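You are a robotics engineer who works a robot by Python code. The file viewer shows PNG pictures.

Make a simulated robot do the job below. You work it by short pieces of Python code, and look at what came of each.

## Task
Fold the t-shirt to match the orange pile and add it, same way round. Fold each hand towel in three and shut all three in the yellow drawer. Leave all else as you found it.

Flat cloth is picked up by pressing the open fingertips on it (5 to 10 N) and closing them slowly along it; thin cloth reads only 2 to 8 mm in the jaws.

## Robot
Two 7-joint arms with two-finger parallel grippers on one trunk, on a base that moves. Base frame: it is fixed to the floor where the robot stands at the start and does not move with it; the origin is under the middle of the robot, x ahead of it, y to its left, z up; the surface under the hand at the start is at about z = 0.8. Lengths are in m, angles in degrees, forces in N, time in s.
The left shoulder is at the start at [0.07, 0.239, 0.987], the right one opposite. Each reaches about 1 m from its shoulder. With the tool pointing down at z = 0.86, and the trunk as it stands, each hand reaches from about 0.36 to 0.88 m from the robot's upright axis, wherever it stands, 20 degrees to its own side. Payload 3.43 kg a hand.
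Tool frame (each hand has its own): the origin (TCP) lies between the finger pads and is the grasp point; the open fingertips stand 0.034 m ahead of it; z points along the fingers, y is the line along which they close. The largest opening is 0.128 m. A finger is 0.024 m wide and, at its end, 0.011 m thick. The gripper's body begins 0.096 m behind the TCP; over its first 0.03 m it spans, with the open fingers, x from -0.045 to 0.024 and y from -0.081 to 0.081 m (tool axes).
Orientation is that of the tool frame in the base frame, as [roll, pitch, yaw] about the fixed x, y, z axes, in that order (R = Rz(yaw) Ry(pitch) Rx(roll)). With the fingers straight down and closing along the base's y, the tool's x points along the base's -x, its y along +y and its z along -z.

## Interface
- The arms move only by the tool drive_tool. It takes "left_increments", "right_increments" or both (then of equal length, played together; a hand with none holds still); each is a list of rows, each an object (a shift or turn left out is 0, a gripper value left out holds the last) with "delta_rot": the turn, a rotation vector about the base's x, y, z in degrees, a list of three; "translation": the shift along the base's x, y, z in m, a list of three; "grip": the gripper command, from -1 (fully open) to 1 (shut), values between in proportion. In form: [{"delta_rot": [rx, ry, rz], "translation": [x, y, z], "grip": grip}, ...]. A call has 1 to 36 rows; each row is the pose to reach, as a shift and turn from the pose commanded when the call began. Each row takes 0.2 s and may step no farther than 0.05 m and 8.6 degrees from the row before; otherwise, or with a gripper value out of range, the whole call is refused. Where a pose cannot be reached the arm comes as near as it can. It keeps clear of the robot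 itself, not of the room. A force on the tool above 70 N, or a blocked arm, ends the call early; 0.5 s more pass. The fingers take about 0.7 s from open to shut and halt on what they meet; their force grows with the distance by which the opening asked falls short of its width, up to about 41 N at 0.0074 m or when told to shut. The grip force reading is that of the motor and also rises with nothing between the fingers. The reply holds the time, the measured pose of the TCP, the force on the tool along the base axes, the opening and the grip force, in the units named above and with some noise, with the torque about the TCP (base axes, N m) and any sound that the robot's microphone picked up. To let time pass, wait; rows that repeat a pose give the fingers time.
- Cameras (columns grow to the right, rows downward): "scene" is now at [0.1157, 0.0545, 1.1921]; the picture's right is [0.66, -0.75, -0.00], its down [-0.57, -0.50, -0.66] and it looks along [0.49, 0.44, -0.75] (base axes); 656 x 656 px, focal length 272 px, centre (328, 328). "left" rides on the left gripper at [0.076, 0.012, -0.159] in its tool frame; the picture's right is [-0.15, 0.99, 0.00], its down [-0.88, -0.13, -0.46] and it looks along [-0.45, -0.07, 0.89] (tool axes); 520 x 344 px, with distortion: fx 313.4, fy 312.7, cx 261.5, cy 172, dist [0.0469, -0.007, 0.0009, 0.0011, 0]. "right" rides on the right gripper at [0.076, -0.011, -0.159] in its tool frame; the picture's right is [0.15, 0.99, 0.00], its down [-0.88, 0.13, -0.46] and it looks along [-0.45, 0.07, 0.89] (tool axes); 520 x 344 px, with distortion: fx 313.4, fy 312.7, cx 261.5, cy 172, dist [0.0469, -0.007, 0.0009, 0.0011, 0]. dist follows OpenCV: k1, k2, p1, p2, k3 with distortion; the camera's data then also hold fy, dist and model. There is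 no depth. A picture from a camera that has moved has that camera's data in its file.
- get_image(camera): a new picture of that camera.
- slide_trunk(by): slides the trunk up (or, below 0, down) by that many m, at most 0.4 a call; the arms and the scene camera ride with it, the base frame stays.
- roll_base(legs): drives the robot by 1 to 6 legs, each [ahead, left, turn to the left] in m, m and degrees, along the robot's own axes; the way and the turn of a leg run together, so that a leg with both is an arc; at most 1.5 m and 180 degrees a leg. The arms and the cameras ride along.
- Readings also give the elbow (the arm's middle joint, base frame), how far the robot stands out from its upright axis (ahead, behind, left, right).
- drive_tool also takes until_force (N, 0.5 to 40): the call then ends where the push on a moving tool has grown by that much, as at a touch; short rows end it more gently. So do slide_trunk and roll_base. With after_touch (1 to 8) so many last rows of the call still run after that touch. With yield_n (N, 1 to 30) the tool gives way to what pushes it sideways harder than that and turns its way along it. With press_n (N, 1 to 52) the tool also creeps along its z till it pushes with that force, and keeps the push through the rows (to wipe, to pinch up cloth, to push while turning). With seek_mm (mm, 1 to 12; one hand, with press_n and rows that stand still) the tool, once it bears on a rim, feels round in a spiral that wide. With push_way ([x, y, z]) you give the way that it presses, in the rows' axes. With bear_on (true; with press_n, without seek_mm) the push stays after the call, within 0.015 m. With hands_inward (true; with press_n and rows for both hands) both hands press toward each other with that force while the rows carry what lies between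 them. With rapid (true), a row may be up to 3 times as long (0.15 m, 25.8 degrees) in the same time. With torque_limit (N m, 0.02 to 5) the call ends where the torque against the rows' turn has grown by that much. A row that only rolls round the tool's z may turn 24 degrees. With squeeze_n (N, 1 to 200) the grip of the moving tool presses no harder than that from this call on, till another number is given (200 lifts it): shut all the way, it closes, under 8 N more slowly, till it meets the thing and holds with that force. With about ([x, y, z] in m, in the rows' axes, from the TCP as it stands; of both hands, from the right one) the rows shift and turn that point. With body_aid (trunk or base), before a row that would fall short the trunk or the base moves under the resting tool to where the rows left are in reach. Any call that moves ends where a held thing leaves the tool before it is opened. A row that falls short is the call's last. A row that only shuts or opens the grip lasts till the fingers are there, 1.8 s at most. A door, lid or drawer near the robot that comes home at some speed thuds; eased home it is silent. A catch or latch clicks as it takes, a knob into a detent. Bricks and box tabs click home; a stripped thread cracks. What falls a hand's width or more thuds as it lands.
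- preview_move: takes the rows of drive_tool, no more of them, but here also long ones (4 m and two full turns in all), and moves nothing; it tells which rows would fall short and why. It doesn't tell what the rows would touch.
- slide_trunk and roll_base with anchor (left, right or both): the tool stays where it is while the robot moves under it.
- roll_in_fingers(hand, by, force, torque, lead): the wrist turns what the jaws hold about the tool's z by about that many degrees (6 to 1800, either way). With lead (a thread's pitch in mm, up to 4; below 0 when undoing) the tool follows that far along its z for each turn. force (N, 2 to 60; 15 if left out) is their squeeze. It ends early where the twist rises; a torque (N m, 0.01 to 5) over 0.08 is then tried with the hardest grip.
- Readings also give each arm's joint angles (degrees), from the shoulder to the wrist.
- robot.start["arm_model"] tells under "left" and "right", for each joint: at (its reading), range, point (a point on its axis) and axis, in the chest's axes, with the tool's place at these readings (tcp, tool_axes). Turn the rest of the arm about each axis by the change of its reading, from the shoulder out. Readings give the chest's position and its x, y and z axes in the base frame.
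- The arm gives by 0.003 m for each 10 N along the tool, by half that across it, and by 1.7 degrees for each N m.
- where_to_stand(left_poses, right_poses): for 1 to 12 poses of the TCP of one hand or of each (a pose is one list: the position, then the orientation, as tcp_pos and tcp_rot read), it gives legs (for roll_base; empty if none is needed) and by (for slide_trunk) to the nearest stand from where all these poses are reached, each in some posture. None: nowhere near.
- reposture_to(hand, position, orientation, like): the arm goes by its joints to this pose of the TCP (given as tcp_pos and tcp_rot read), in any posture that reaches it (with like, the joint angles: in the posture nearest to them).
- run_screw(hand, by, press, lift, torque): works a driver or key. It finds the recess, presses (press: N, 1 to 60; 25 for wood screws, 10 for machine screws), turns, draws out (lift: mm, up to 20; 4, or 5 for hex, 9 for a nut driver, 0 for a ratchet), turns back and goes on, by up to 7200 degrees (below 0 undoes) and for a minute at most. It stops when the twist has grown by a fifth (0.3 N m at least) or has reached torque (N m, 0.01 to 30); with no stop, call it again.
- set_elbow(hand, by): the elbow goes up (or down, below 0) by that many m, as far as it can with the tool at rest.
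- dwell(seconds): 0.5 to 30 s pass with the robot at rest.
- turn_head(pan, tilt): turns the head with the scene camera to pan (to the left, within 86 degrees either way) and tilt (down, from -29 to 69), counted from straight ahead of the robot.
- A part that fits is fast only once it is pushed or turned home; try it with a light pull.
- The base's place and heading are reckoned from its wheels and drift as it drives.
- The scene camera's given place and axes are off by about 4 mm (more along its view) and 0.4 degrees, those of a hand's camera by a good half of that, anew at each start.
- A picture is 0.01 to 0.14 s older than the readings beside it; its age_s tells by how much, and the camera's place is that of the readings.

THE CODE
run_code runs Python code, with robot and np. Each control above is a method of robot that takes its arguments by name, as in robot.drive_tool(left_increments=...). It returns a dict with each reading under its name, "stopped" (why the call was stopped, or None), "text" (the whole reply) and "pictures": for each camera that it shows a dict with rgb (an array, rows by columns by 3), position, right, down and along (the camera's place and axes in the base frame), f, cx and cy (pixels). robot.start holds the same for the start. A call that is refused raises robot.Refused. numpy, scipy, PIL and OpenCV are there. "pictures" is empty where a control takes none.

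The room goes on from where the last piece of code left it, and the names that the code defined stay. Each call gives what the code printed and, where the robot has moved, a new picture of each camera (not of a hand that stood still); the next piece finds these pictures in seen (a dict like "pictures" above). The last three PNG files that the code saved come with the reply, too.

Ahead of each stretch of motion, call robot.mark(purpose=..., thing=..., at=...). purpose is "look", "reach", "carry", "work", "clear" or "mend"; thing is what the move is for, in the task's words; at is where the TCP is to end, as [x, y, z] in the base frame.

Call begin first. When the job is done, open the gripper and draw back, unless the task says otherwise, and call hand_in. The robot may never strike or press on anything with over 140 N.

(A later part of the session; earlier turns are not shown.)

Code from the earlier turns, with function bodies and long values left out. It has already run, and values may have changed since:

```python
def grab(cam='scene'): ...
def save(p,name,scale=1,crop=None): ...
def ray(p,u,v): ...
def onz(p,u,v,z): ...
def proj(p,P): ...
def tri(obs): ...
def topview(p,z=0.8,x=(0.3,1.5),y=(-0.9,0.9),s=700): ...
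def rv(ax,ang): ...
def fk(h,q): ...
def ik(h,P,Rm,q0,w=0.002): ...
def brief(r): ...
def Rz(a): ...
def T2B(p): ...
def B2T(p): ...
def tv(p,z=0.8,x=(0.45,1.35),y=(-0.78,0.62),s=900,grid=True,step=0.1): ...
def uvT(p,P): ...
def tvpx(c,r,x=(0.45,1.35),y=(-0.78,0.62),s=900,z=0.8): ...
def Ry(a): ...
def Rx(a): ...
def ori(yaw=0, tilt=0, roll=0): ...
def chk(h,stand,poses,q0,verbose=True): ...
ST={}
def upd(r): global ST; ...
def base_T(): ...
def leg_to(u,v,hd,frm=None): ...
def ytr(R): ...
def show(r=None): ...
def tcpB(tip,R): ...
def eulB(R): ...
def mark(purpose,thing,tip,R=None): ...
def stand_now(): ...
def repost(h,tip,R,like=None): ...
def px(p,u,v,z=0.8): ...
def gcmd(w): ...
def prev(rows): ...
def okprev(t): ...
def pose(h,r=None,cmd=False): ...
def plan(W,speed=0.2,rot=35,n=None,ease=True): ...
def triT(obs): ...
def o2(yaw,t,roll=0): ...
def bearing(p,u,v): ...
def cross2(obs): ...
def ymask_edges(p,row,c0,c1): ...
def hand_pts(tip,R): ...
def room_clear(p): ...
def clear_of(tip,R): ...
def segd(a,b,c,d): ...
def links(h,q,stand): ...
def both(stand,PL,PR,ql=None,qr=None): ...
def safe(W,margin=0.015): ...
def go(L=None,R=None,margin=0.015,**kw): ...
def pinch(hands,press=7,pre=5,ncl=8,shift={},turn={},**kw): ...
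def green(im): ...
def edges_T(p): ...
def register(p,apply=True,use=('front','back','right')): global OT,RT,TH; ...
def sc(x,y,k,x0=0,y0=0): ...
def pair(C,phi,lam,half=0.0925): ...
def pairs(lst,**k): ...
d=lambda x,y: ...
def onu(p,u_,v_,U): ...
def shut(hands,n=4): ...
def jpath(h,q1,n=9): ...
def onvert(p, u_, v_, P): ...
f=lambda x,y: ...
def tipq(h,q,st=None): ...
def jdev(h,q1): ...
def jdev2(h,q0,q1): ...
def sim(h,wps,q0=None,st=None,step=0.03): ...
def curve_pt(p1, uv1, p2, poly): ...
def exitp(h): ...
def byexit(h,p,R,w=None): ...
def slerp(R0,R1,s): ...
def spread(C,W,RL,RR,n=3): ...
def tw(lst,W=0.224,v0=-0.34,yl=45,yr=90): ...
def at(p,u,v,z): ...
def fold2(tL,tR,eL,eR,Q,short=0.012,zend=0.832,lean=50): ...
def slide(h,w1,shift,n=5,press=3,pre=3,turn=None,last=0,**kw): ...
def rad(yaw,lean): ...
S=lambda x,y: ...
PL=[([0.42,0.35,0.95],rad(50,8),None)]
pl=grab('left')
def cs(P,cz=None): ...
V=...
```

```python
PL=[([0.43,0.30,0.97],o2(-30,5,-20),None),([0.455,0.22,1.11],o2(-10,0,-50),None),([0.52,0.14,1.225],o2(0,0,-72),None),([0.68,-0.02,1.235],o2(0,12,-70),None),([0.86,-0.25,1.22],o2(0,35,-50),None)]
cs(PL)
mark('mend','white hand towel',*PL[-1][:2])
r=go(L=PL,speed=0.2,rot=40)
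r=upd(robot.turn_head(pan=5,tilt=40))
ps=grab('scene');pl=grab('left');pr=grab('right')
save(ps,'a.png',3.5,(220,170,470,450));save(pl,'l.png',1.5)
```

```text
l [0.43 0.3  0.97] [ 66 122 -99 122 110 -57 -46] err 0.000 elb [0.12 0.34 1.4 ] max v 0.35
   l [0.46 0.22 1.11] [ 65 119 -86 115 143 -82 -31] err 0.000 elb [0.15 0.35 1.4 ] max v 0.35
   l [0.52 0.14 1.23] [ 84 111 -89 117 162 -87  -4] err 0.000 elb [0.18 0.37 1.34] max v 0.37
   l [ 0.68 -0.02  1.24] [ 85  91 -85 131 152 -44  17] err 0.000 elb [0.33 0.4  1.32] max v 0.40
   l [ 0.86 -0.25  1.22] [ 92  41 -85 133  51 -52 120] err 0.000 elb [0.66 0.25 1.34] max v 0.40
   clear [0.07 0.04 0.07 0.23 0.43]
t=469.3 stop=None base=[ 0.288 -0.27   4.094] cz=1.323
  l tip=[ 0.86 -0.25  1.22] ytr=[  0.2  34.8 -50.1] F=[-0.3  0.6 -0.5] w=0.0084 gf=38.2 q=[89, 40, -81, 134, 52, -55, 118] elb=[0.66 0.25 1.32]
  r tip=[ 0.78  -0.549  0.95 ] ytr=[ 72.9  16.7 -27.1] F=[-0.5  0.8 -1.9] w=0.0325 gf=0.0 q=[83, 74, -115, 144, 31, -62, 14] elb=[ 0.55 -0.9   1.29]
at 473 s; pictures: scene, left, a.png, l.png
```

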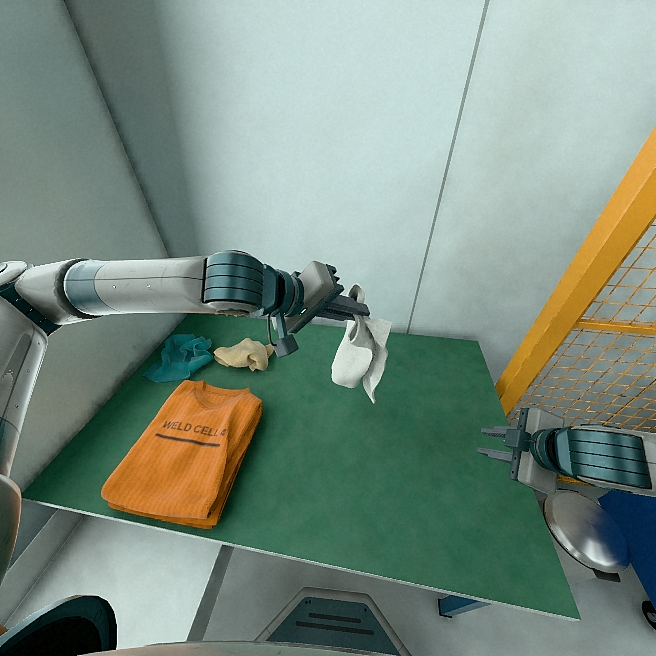

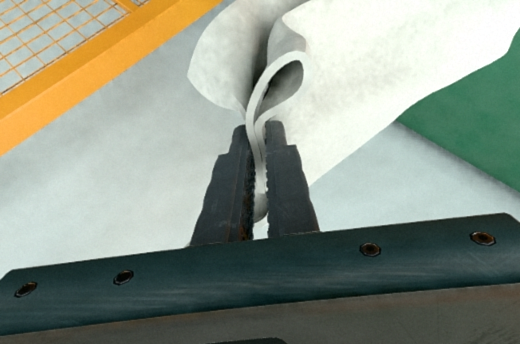

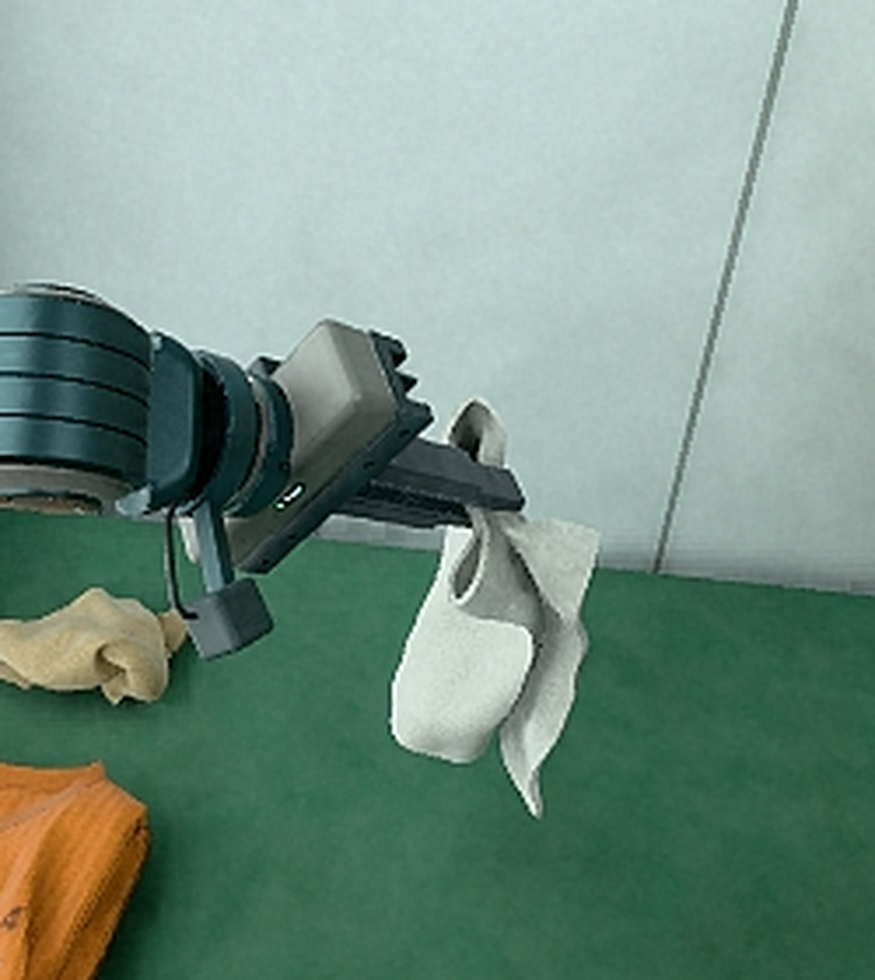

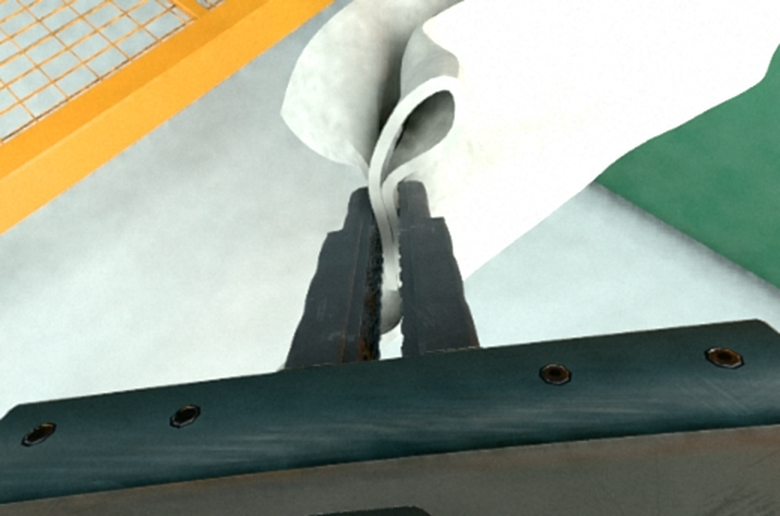

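```python
PL=[([0.85,-0.40,1.14],o2(0,22,-40),None),([0.84,-0.41,1.03],o2(0,12,-32),None),([0.83,-0.32,0.93],o2(0,5,-30),None),([0.825,-0.22,0.86],o2(0,0,-30),None),([0.825,-0.14,0.825],o2(0,0,-30),None)]
cs(PL)
rows=plan({'left':PL},0.14,35,None,True);print(len(rows['left_increments']),prev(rows))
```

```text
l [ 0.85 -0.4   1.14] [ 89  17 -88 117  60 -57 112] err 0.000 elb [0.75 0.1  1.32] max v 0.23
   l [ 0.84 -0.41  1.03] [ 85  13 -95 107  68 -55  99] err 0.000 elb [0.75 0.07 1.28] max v 0.09
   l [ 0.83 -0.32  0.93] [  78   22 -100  105   75  -49   83] err 0.000 elb [0.72 0.13 1.23] max v 0.13
   l [ 0.82 -0.22  0.86] [  72   32 -102  101   86  -45   61] err 0.000 elb [0.68 0.2  1.2 ] max v 0.20
   l [ 0.82 -0.14  0.82] [  69   40 -102   98   91  -44   47] err 0.000 elb [0.64 0.25 1.19] max v 0.25
   clear [0.38 0.3  0.2  0.13 0.1 ]
26 every row is in reach
at 473 s; pictures: scene
```

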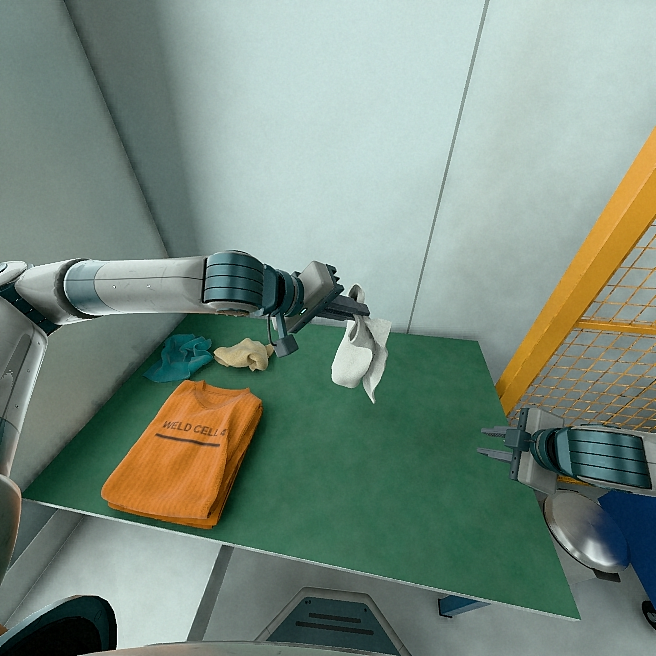

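```python
PL=[([0.85,-0.40,1.15],o2(0,22,-40),None),([0.84,-0.425,1.06],o2(0,12,-32),None),([0.83,-0.345,0.955],o2(0,5,-30),None),([0.825,-0.24,0.87],o2(0,0,-30),None),([0.825,-0.155,0.828],o2(0,0,-30),None)]
mark('mend','white hand towel',*PL[-1][:2])
r=go(L=PL,speed=0.13)
ps=grab('scene');pl=grab('left');pr=grab('right')
save(tv(ps,0.812,(0.6,1.15),(-0.62,-0.05),1500,step=0.05),'a.png');save(pl,'l.png',1.5);save(pr,'r.png',1.5)
```

```text
t=478.7 stop=None base=[ 0.288 -0.27   4.094] cz=1.323
  l tip=[ 0.824 -0.155  0.828] ytr=[ -0.2   0.  -29.9] F=[ 0.  -0.3 -0.3] w=0.0084 gf=38.1 q=[70, 38, -102, 100, 89, -44, 51] elb=[0.65 0.24 1.2 ]
  r tip=[ 0.78  -0.549  0.95 ] ytr=[ 72.9  16.7 -27.1] F=[-0.5  0.8 -1.7] w=0.0325 gf=0.0 q=[83, 74, -115, 144, 31, -62, 14] elb=[ 0.55 -0.9   1.29]
at 479 s; pictures: scene, left, a.png, l.png, r.png
```

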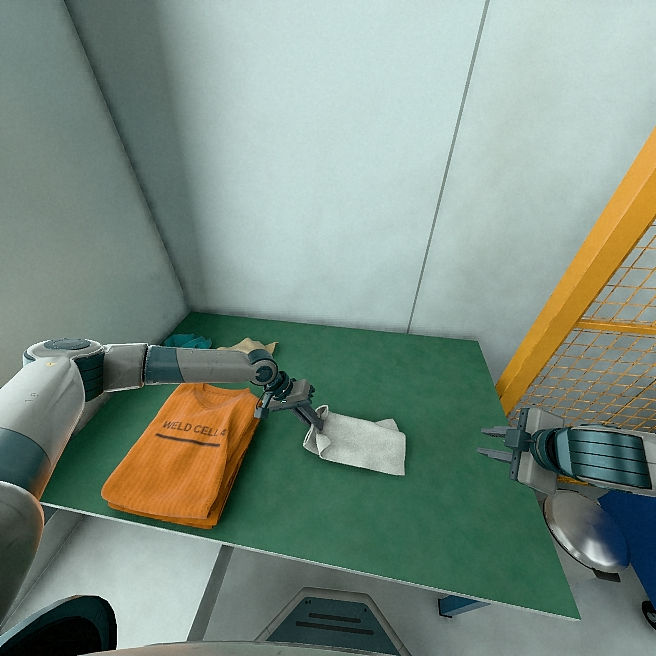

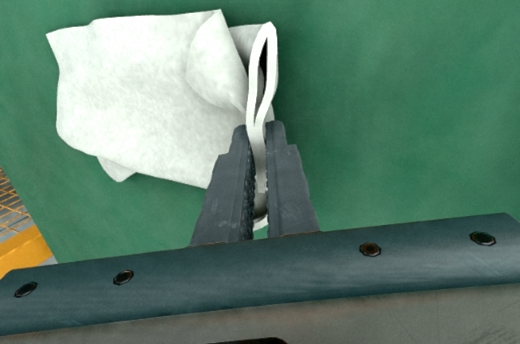

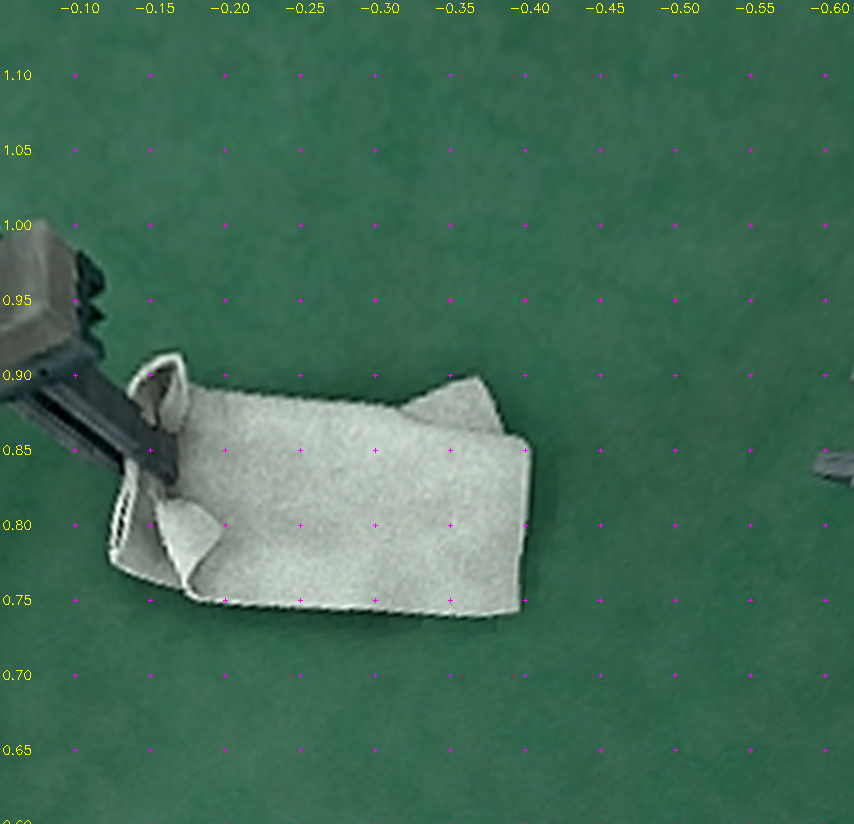

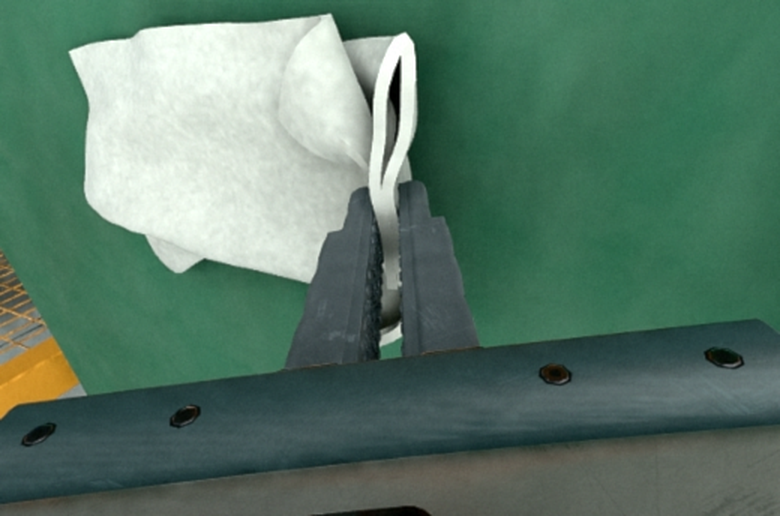

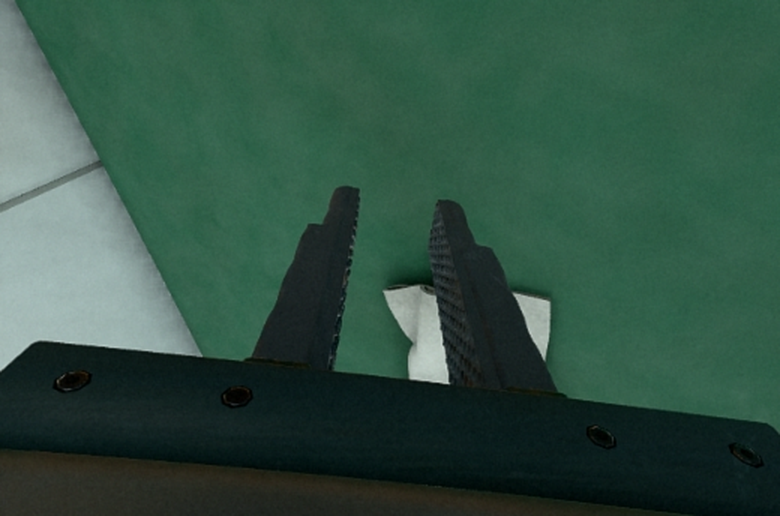

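```python
save(pr,'r.png',7,(240,165,385,265));save(ps,'a.png',8,(295,390,420,485));save(pl,'l.png',4.5,(30,0,240,200))
```

```text
at 479 s; pictures: r.png, a.png, l.png
```

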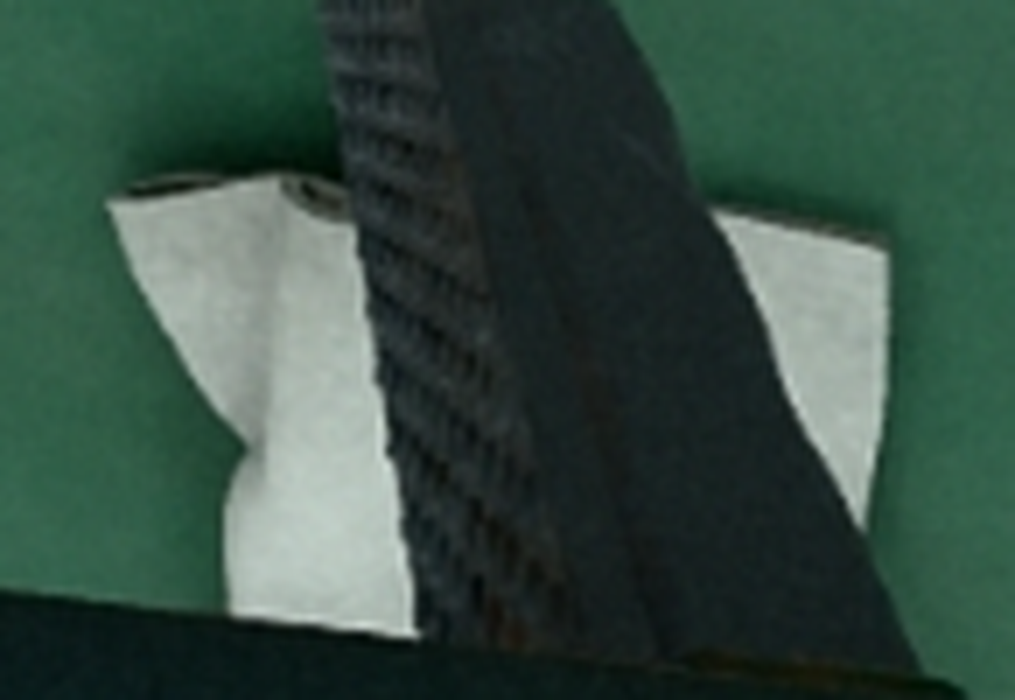

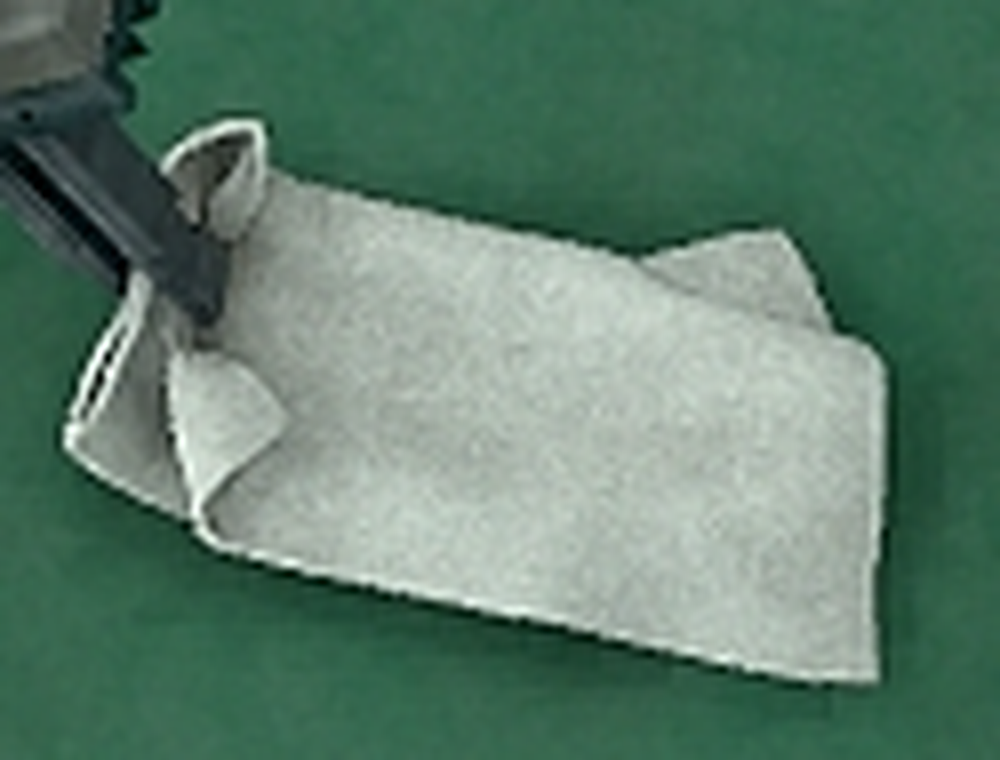

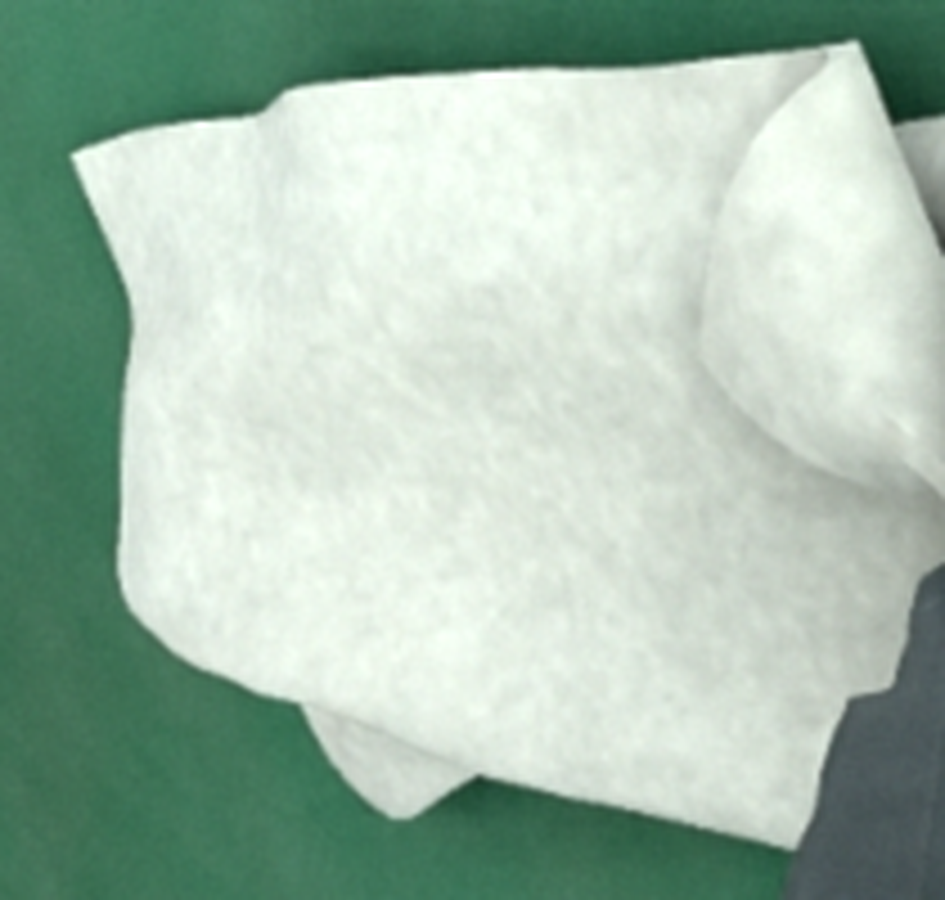

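```python
PL=[([0.824,-0.153,0.828],o2(0,0,-30),0.035),([0.824,-0.125,0.85],o2(0,0,-28),0.035),([0.82,-0.12,0.93],o2(-10,20,-25),0.03)]
PR=[([0.775,-0.52,0.94],o2(83,24,8),None),([0.765,-0.45,0.90],o2(87,12,3),0.042),([0.755,-0.38,0.855],o2(90,4),0.042)]
sim('left',PL);sim('right',PR)
mark('mend','white hand towel',*PR[-1][:2])
r=go(L=PL,R=PR,speed=0.12)
ps=grab('scene');pl=grab('left');pr=grab('right')
save(tv(ps,0.812,(0.6,1.15),(-0.62,-0.05),1500,step=0.05),'a.png');save(pl,'l.png',1.5);save(tv(pr,0.804,(0.65,0.95),(-0.5,-0.2),2500,step=0.05),'r.png')
```

```text
l [ 0.82 -0.15  0.83] [  70   39 -102   98   90  -44   50] err 0.000 elb [0.65 0.24 1.19] max v 0.24
   l [ 0.82 -0.12  0.85] [  72   42 -102  101   91  -47   50] err 0.000 elb [0.64 0.26 1.21] max v 0.26
   l [ 0.82 -0.12  0.93] [ 74  49 -98 124  53 -51  75] err 0.000 elb [0.61 0.29 1.23] max v 0.29
   r [ 0.78 -0.52  0.94] [  85   66 -115  141   40  -65   11] err 0.002 elb [ 0.6  -0.87  1.29] max v -0.87
   r [ 0.76 -0.45  0.9 ] [  85   48 -115  133   54  -70   11] err 0.000 elb [ 0.7  -0.78  1.28] max v -0.78
   r [ 0.76 -0.38  0.86] [  81   34 -114  122   63  -71    9] err 0.000 elb [ 0.75 -0.69  1.25] max v -0.69
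t=482.2 stop=None base=[ 0.288 -0.27   4.094] cz=1.323
  l tip=[ 0.82  -0.119  0.93 ] ytr=[-10.1  23.9 -21.2] F=[-0.4  0.2  0.1] w=0.0316 gf=0.1 q=[76, 49, -101, 125, 52, -51, 77] elb=[0.61 0.3  1.24]
  r tip=[ 0.755 -0.381  0.855] ytr=[90.1 -0.  -4. ] F=[-0.3  0.2 -0.2] w=0.0409 gf=0.0 q=[81, 35, -114, 124, 62, -71, 11] elb=[ 0.75 -0.7   1.25]
at 482 s; pictures: scene, right, left, a.png, l.png, r.png
```

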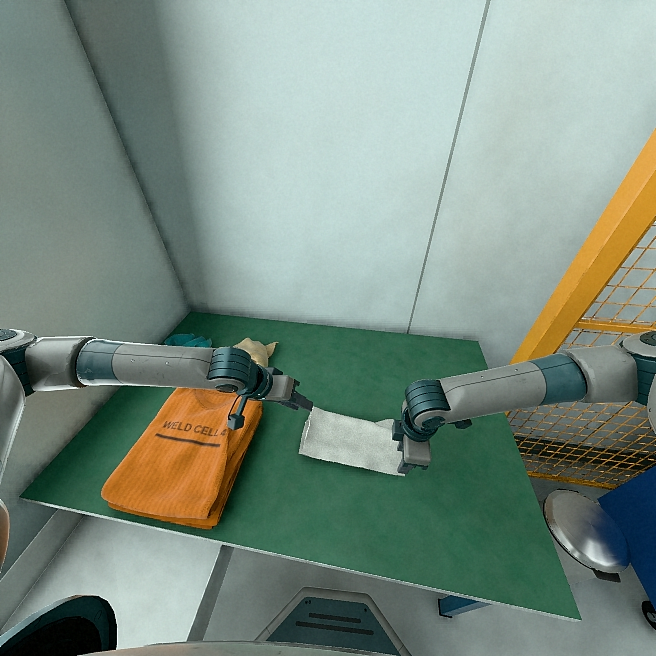

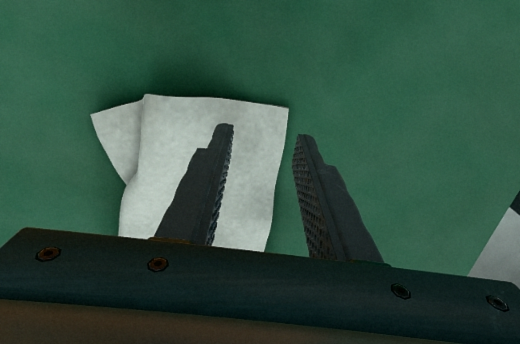

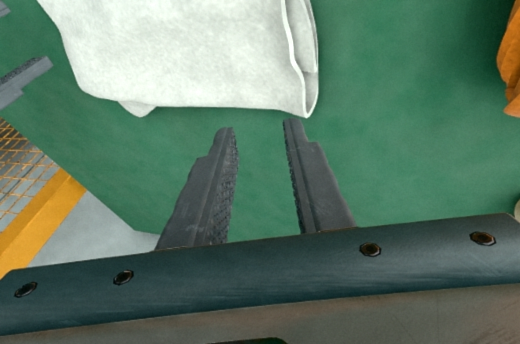

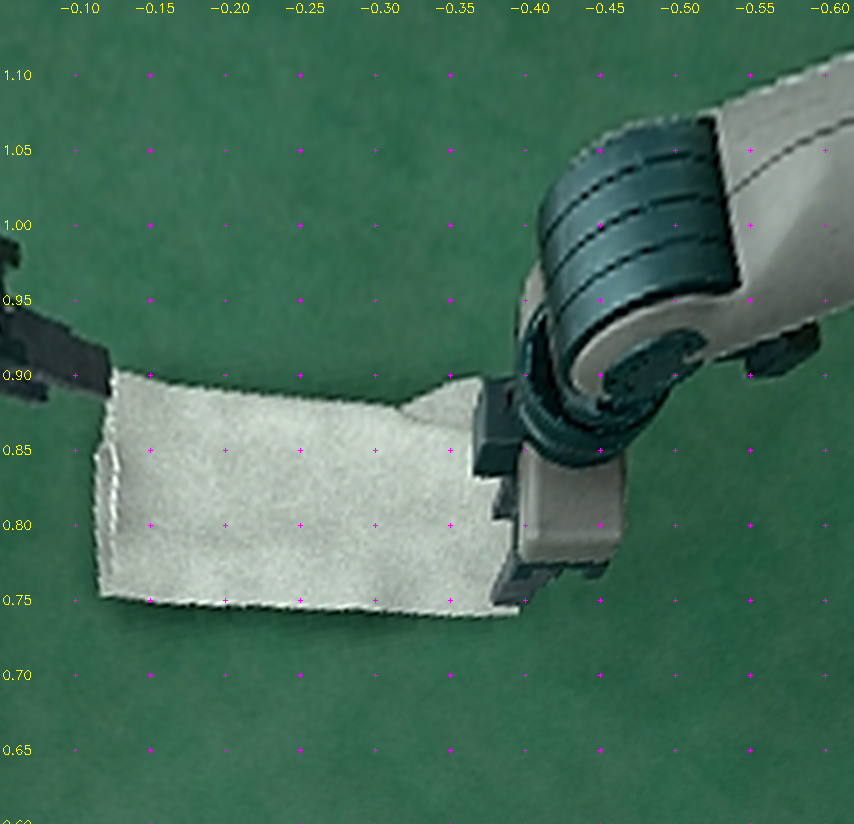

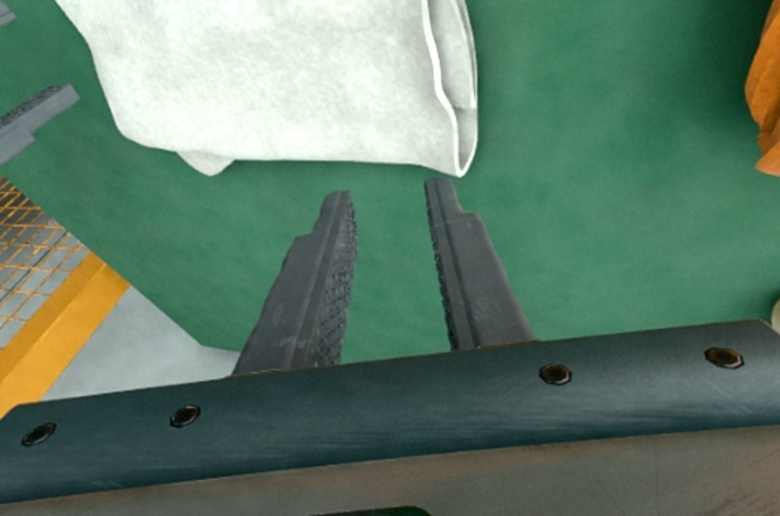

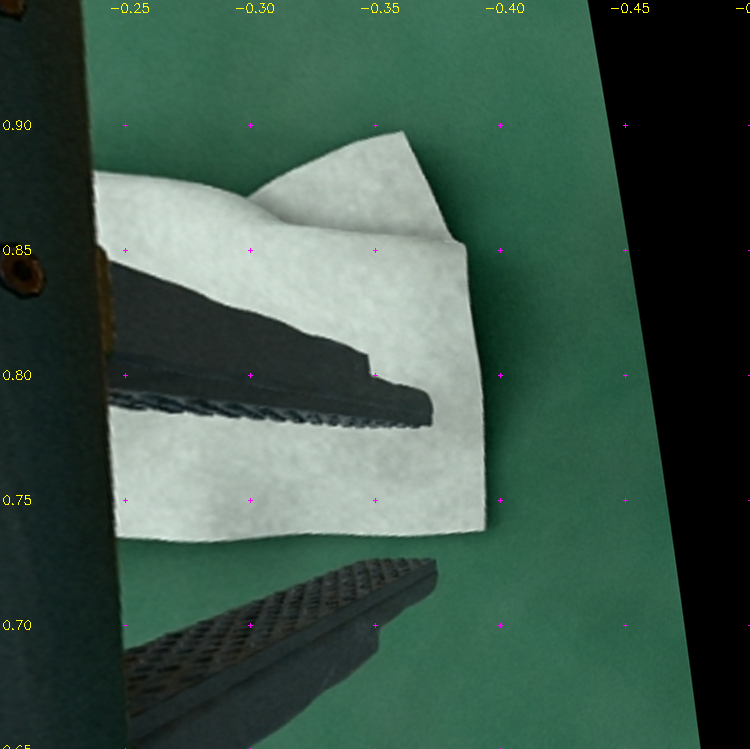

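```python
mark('mend','white hand towel',[0.755,-0.374,0.806],o2(90,4))
r=go(R=[([0.755,-0.374,0.807],o2(90,4),0.046)],speed=0.08,quiet=True)
r=pinch(['right'],press=6,pre=3,ncl=8,shift={'right':[0.015,0,0]})
pr=grab('right');save(pr,'r.png',2)
PR=[([0.80,-0.37,0.92],o2(90,15),None),([0.90,-0.36,1.1],o2(90,40),None),([1.0,-0.36,1.30],o2(90,68),None)]
sim('right',PR)
PR=[([0.80,-0.37,0.92],o2(90,15,10),None),([0.90,-0.36,1.1],o2(90,35,30),None),([0.98,-0.36,1.31],o2(90,45,65),None)]
sim('right',PR)
```

```text
t=486.6 stop=None base=[ 0.288 -0.27   4.094] cz=1.323
  l tip=[ 0.82  -0.119  0.93 ] ytr=[-10.1  23.9 -21.1] F=[-0.1  0.3 -0.1] w=0.0316 gf=0.0 q=[76, 48, -101, 125, 52, -51, 77] elb=[0.61 0.3  1.24]
  r tip=[ 0.768 -0.374  0.803] ytr=[90.   0.  -3.7] F=[-5.6 -0.5  4.9] w=0.0043 gf=41.0 q=[76, 32, -116, 116, 59, -67, 8] elb=[ 0.75 -0.68  1.22]
   r [ 0.8  -0.37  0.92] [  87   34 -112  127   58  -76   15] err 0.000 elb [ 0.76 -0.69  1.29] max v -0.69
   r [ 0.9  -0.36  1.1 ] [ 101   33 -107  131   51  -86   17] err 0.000 elb [ 0.75 -0.69  1.39] max v -0.69
   r [ 1.   -0.36  1.3 ] [ 113   34 -104  126   37  -88   12] err 0.000 elb [ 0.73 -0.69  1.46] max v -0.69
   r [ 0.8  -0.37  0.92] [  84   41 -110  129   54  -67   12] err 0.000 elb [ 0.73 -0.74  1.28] max v -0.70
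   r [ 0.9  -0.36  1.1 ] [ 92  52 -98 132  47 -58  18] err 0.000 elb [ 0.68 -0.8   1.33] max v -0.75
   r [ 0.98 -0.36  1.31] [ 93  59 -82 124  50 -37  32] err 0.000 elb [ 0.64 -0.83  1.34] max v -0.81
at 487 s; pictures: scene, right, r.png
```

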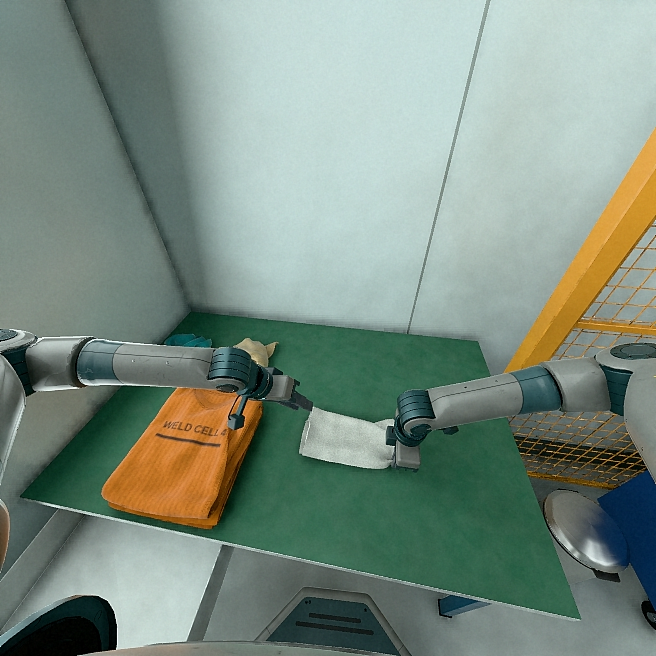

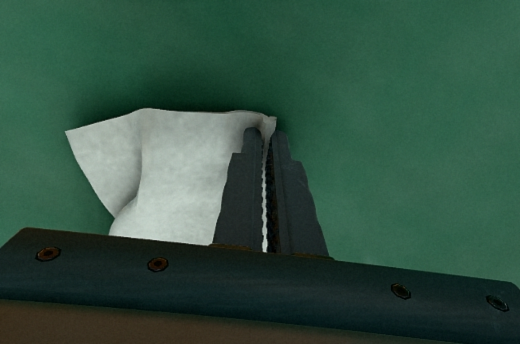

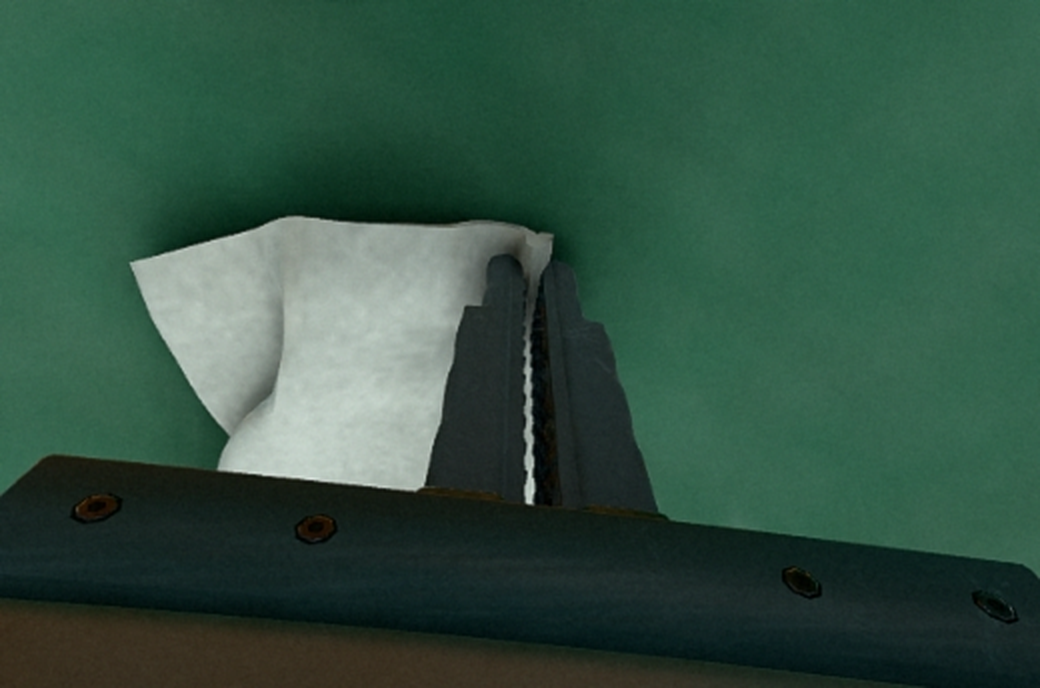

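```python
PR=[([0.80,-0.37,0.92],o2(90,15),None),([0.90,-0.37,1.1],o2(90,40),None),([1.0,-0.37,1.30],o2(90,66),None)]
PL=[([0.82,-0.115,0.95],slerp(pose('left')[1],ori(-45,82),0.25),None),([0.83,-0.13,1.0],slerp(pose('left')[1],ori(-45,82),0.6),None),([0.86,-0.19,1.05],ori(-45,82),None)]
sim('left',PL)
mark('mend','white hand towel',*PR[-1][:2])
r=go(L=PL,R=PR,speed=0.18)
ps=grab('scene');pl=grab('left');pr=grab('right')
save(ps,'a.png',3.5,(260,200,480,450));save(pl,'l.png',2)
```

```text
l [ 0.82 -0.12  0.95] [ 69  54 -98 130  33 -45  77] err 0.000 elb [0.57 0.32 1.22] max v 0.32
   l [ 0.83 -0.13  1.  ] [ 59  58 -91 133   6 -36  78] err 0.000 elb [0.53 0.33 1.19] max v 0.33
   l [ 0.86 -0.19  1.05] [ 45  51 -78 127 -23 -24  79] err 0.000 elb [0.53 0.3  1.12] max v 0.33
t=490.9 stop=None base=[ 0.288 -0.27   4.094] cz=1.323
  l tip=[ 0.86  -0.19   1.049] ytr=[-45.1  81.7  -0.3] F=[-0.2  1.   0.2] w=0.0316 gf=0.0 q=[46, 51, -79, 128, -22, -26, 79] elb=[0.53 0.3  1.13]
  r tip=[ 1.002 -0.37   1.3  ] ytr=[ 89.8   0.2 -66. ] F=[ 0.3 -0.1 -5. ] w=0.0041 gf=40.6 q=[113, 36, -103, 127, 40, -88, 10] elb=[ 0.73 -0.71  1.46]
at 493 s; pictures: scene, right, left, a.png, l.png
```

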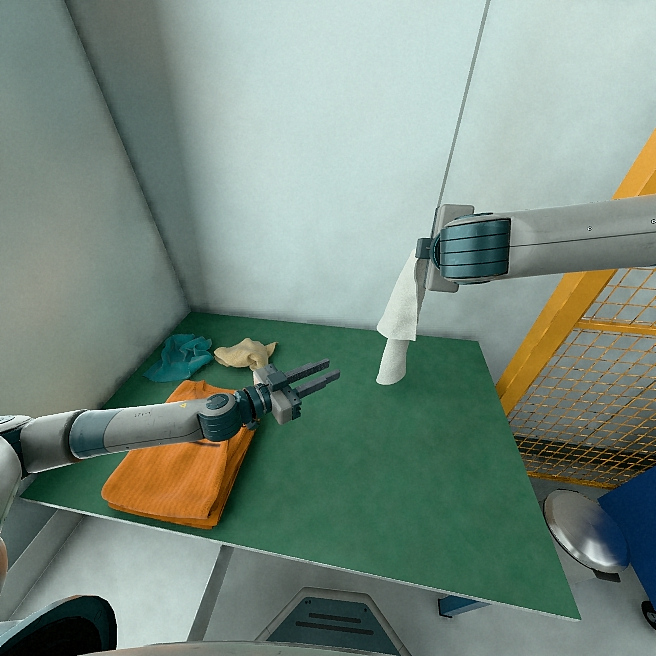

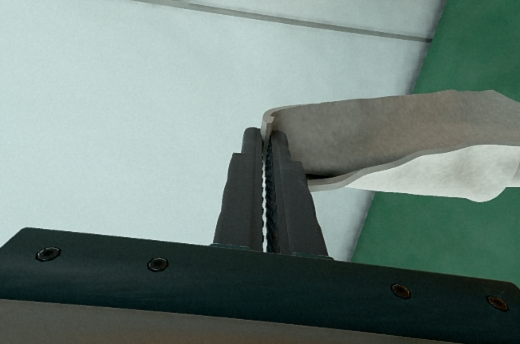

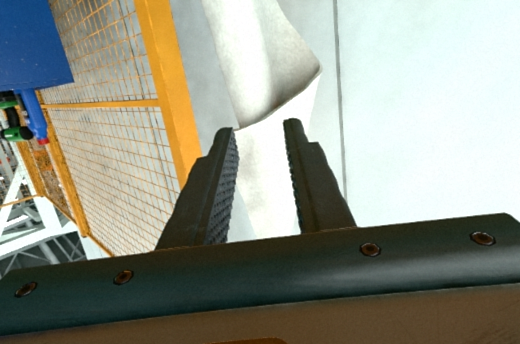

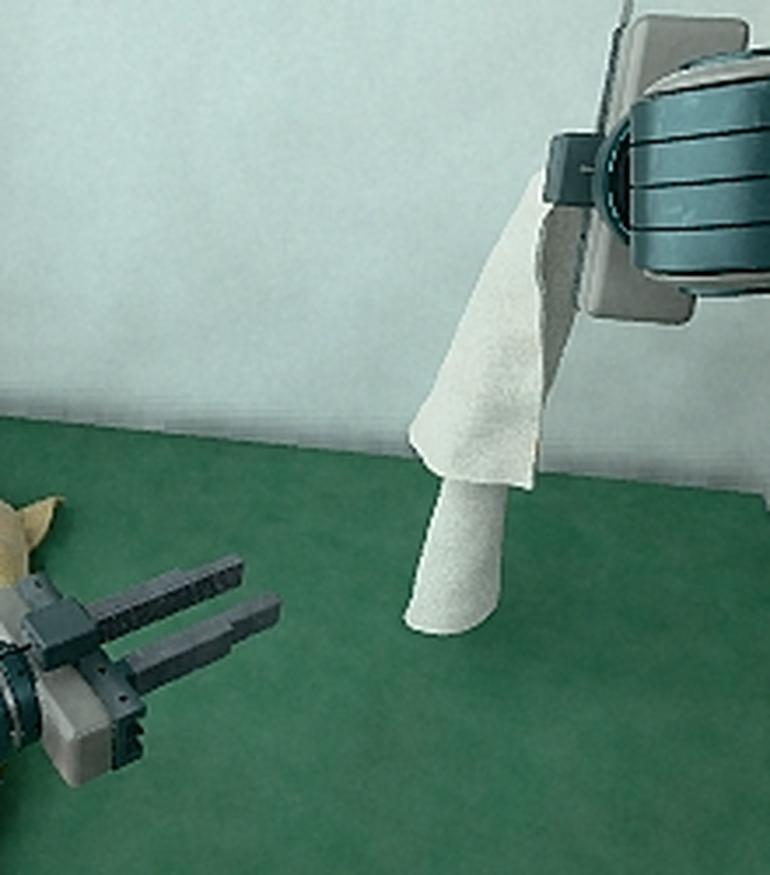

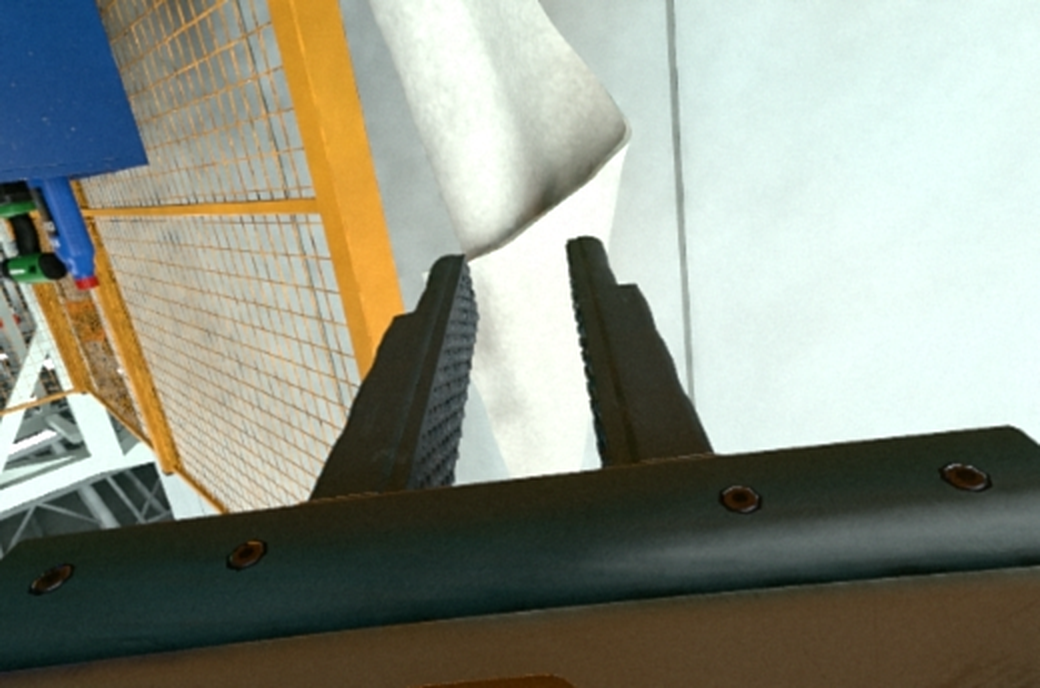

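```python
ps=grab('scene');pl=grab('left');pr=grab('right')
S=lambda x,y: sc(x,y,3.5,260,200)
print('C1',triT([(ps,*S(531,490)),(pl,*sc(425,272,2))]))
print('bend',triT([(ps,*S(410,437)),(pl,*sc(628,137,2))]))
poly=[S(*a) for a in [(531,490),(500,484),(470,482),(443,479),(425,463),(410,437)]]
for a in [(470,260),(500,246),(530,225),(570,193),(600,165)]: print(curve_pt(pl,sc(*a,2),ps,poly))
save(ps,'a.png',9,(360,230,440,350));save(pl,'l.png',6,(190,60,330,200));save(pr,'r.png',3,(240,60,520,260))
```

```text
C1 (array([ 0.9505, -0.3773,  1.0793]), [array([1.1, 2. ]), array([4. , 1.9])])
bend (array([ 1.0721, -0.2979,  1.0172]), [array([1.5, 2. ]), array([5.2, 2.7])])
(array([ 0.9682, -0.3586,  1.0722]), np.float64(0.07))
(array([ 0.9767, -0.3372,  1.0645]), np.float64(0.1))
(array([ 0.9884, -0.3201,  1.0537]), np.float64(0.06))
(array([ 1.0155, -0.3095,  1.0394]), np.float64(0.05))
(array([ 1.0402, -0.3044,  1.0265]), np.float64(0.06))
at 499 s; pictures: a.png, l.png, r.png
```

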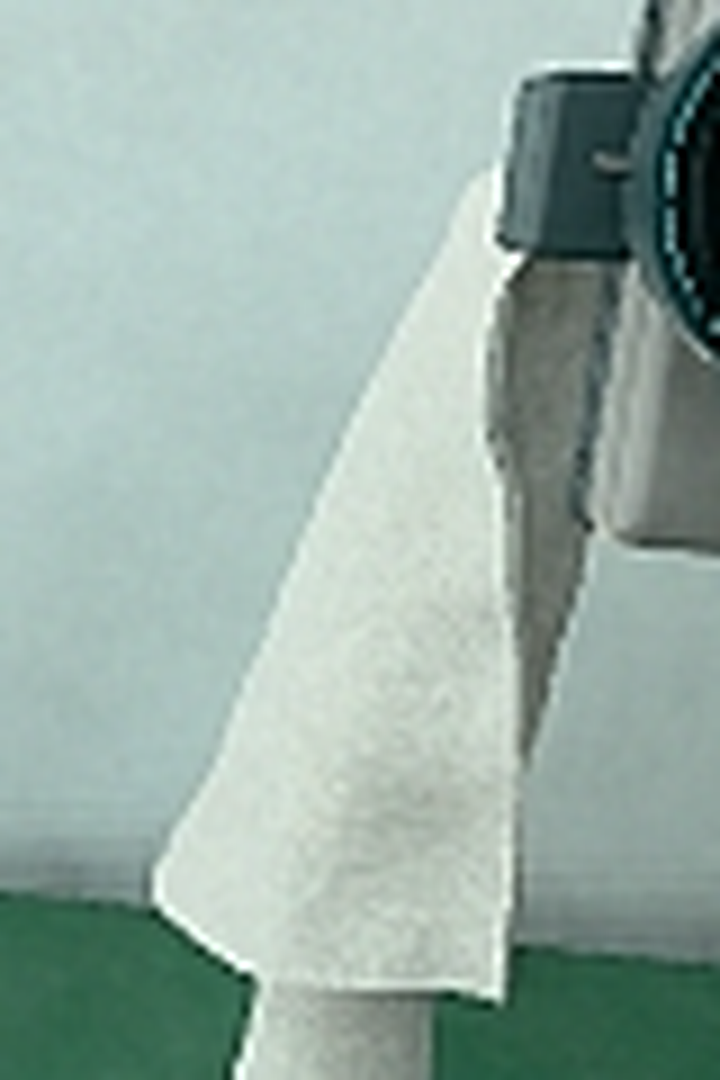

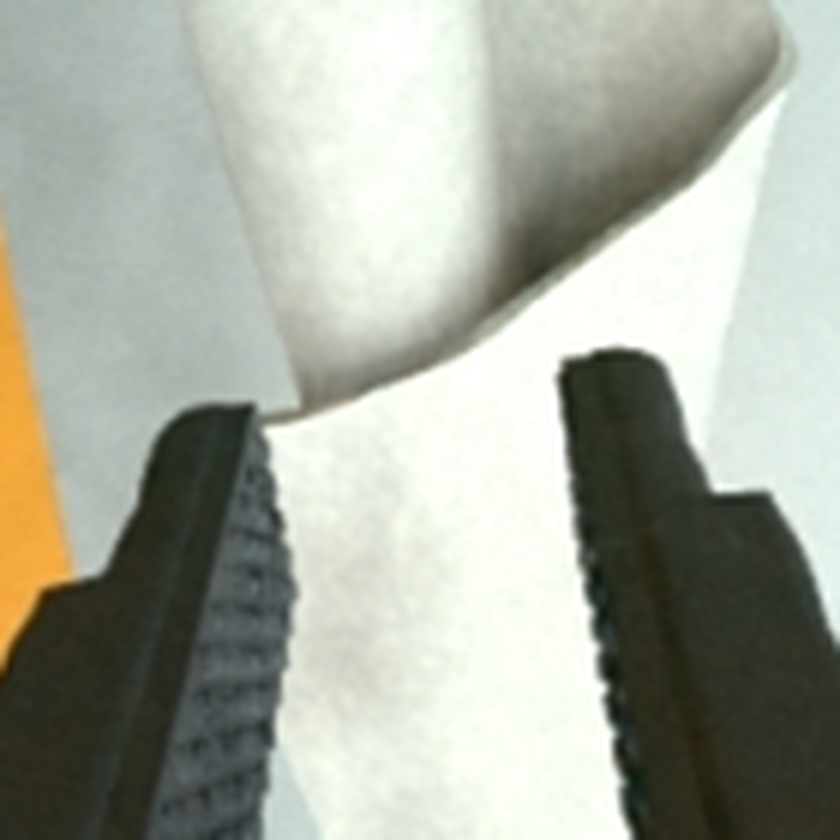

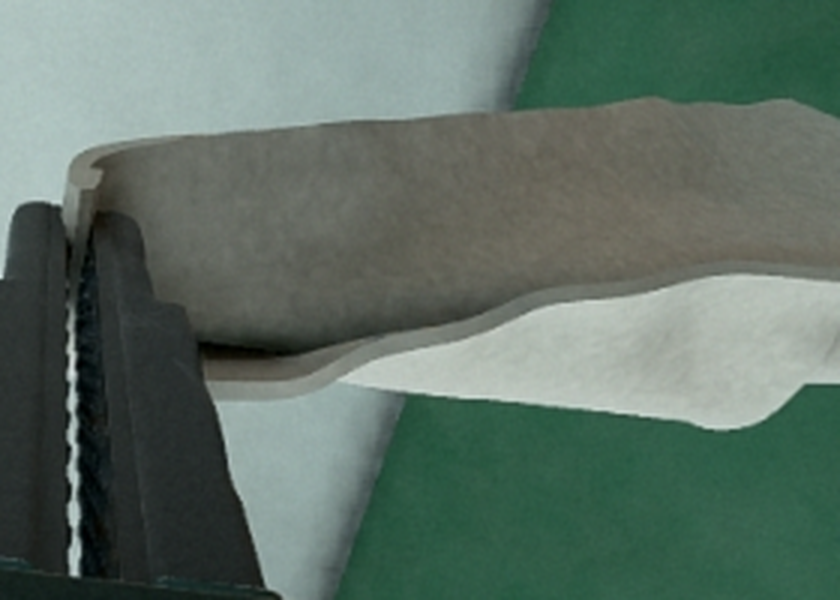

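```python
RL=ori(24,76)
g=np.array([0.967,-0.361,1.09]);pre=g-0.045*RL[:,2]+np.array([0.003,-0.006,0])
PL=[([0.885,-0.32,1.095],ori(0,78),0.036),(pre,RL,0.036)]
sim('left',PL)
mark('mend','white hand towel',g,RL)
r=go(L=PL,speed=0.15,rot=40)
ps=grab('scene');pl=grab('left')
save(ps,'a.png',7,(350,270,450,390));save(pl,'l.png',2)
```

```text
l [ 0.88 -0.32  1.1 ] [  44    4  -78  120  -32 -102   65] err 0.000 elb [ 0.64 -0.01  1.02] max v 0.28
   l [ 0.93 -0.38  1.1 ] [  47  -19  -74   87  -40 -113   72] err 0.000 elb [ 0.64 -0.17  1.06] max v -0.04
t=504.7 stop=None base=[ 0.288 -0.27   4.094] cz=1.323
  l tip=[ 0.931 -0.387  1.101] ytr=[23.8 76.1  0.2] F=[ 0.1 -0.1  1.5] w=0.0345 gf=0.2 q=[92, -24, -117, 88, 37, -116, 130] elb=[ 0.73 -0.19  1.32]
  r tip=[ 1.001 -0.373  1.3  ] ytr=[ 89.4   0.7 -66.1] F=[ 0.3  0.6 -4.5] w=0.0041 gf=40.7 q=[114, 36, -104, 127, 40, -87, 10] elb=[ 0.73 -0.7   1.46]
at 506 s; pictures: scene, left, a.png, l.png
```

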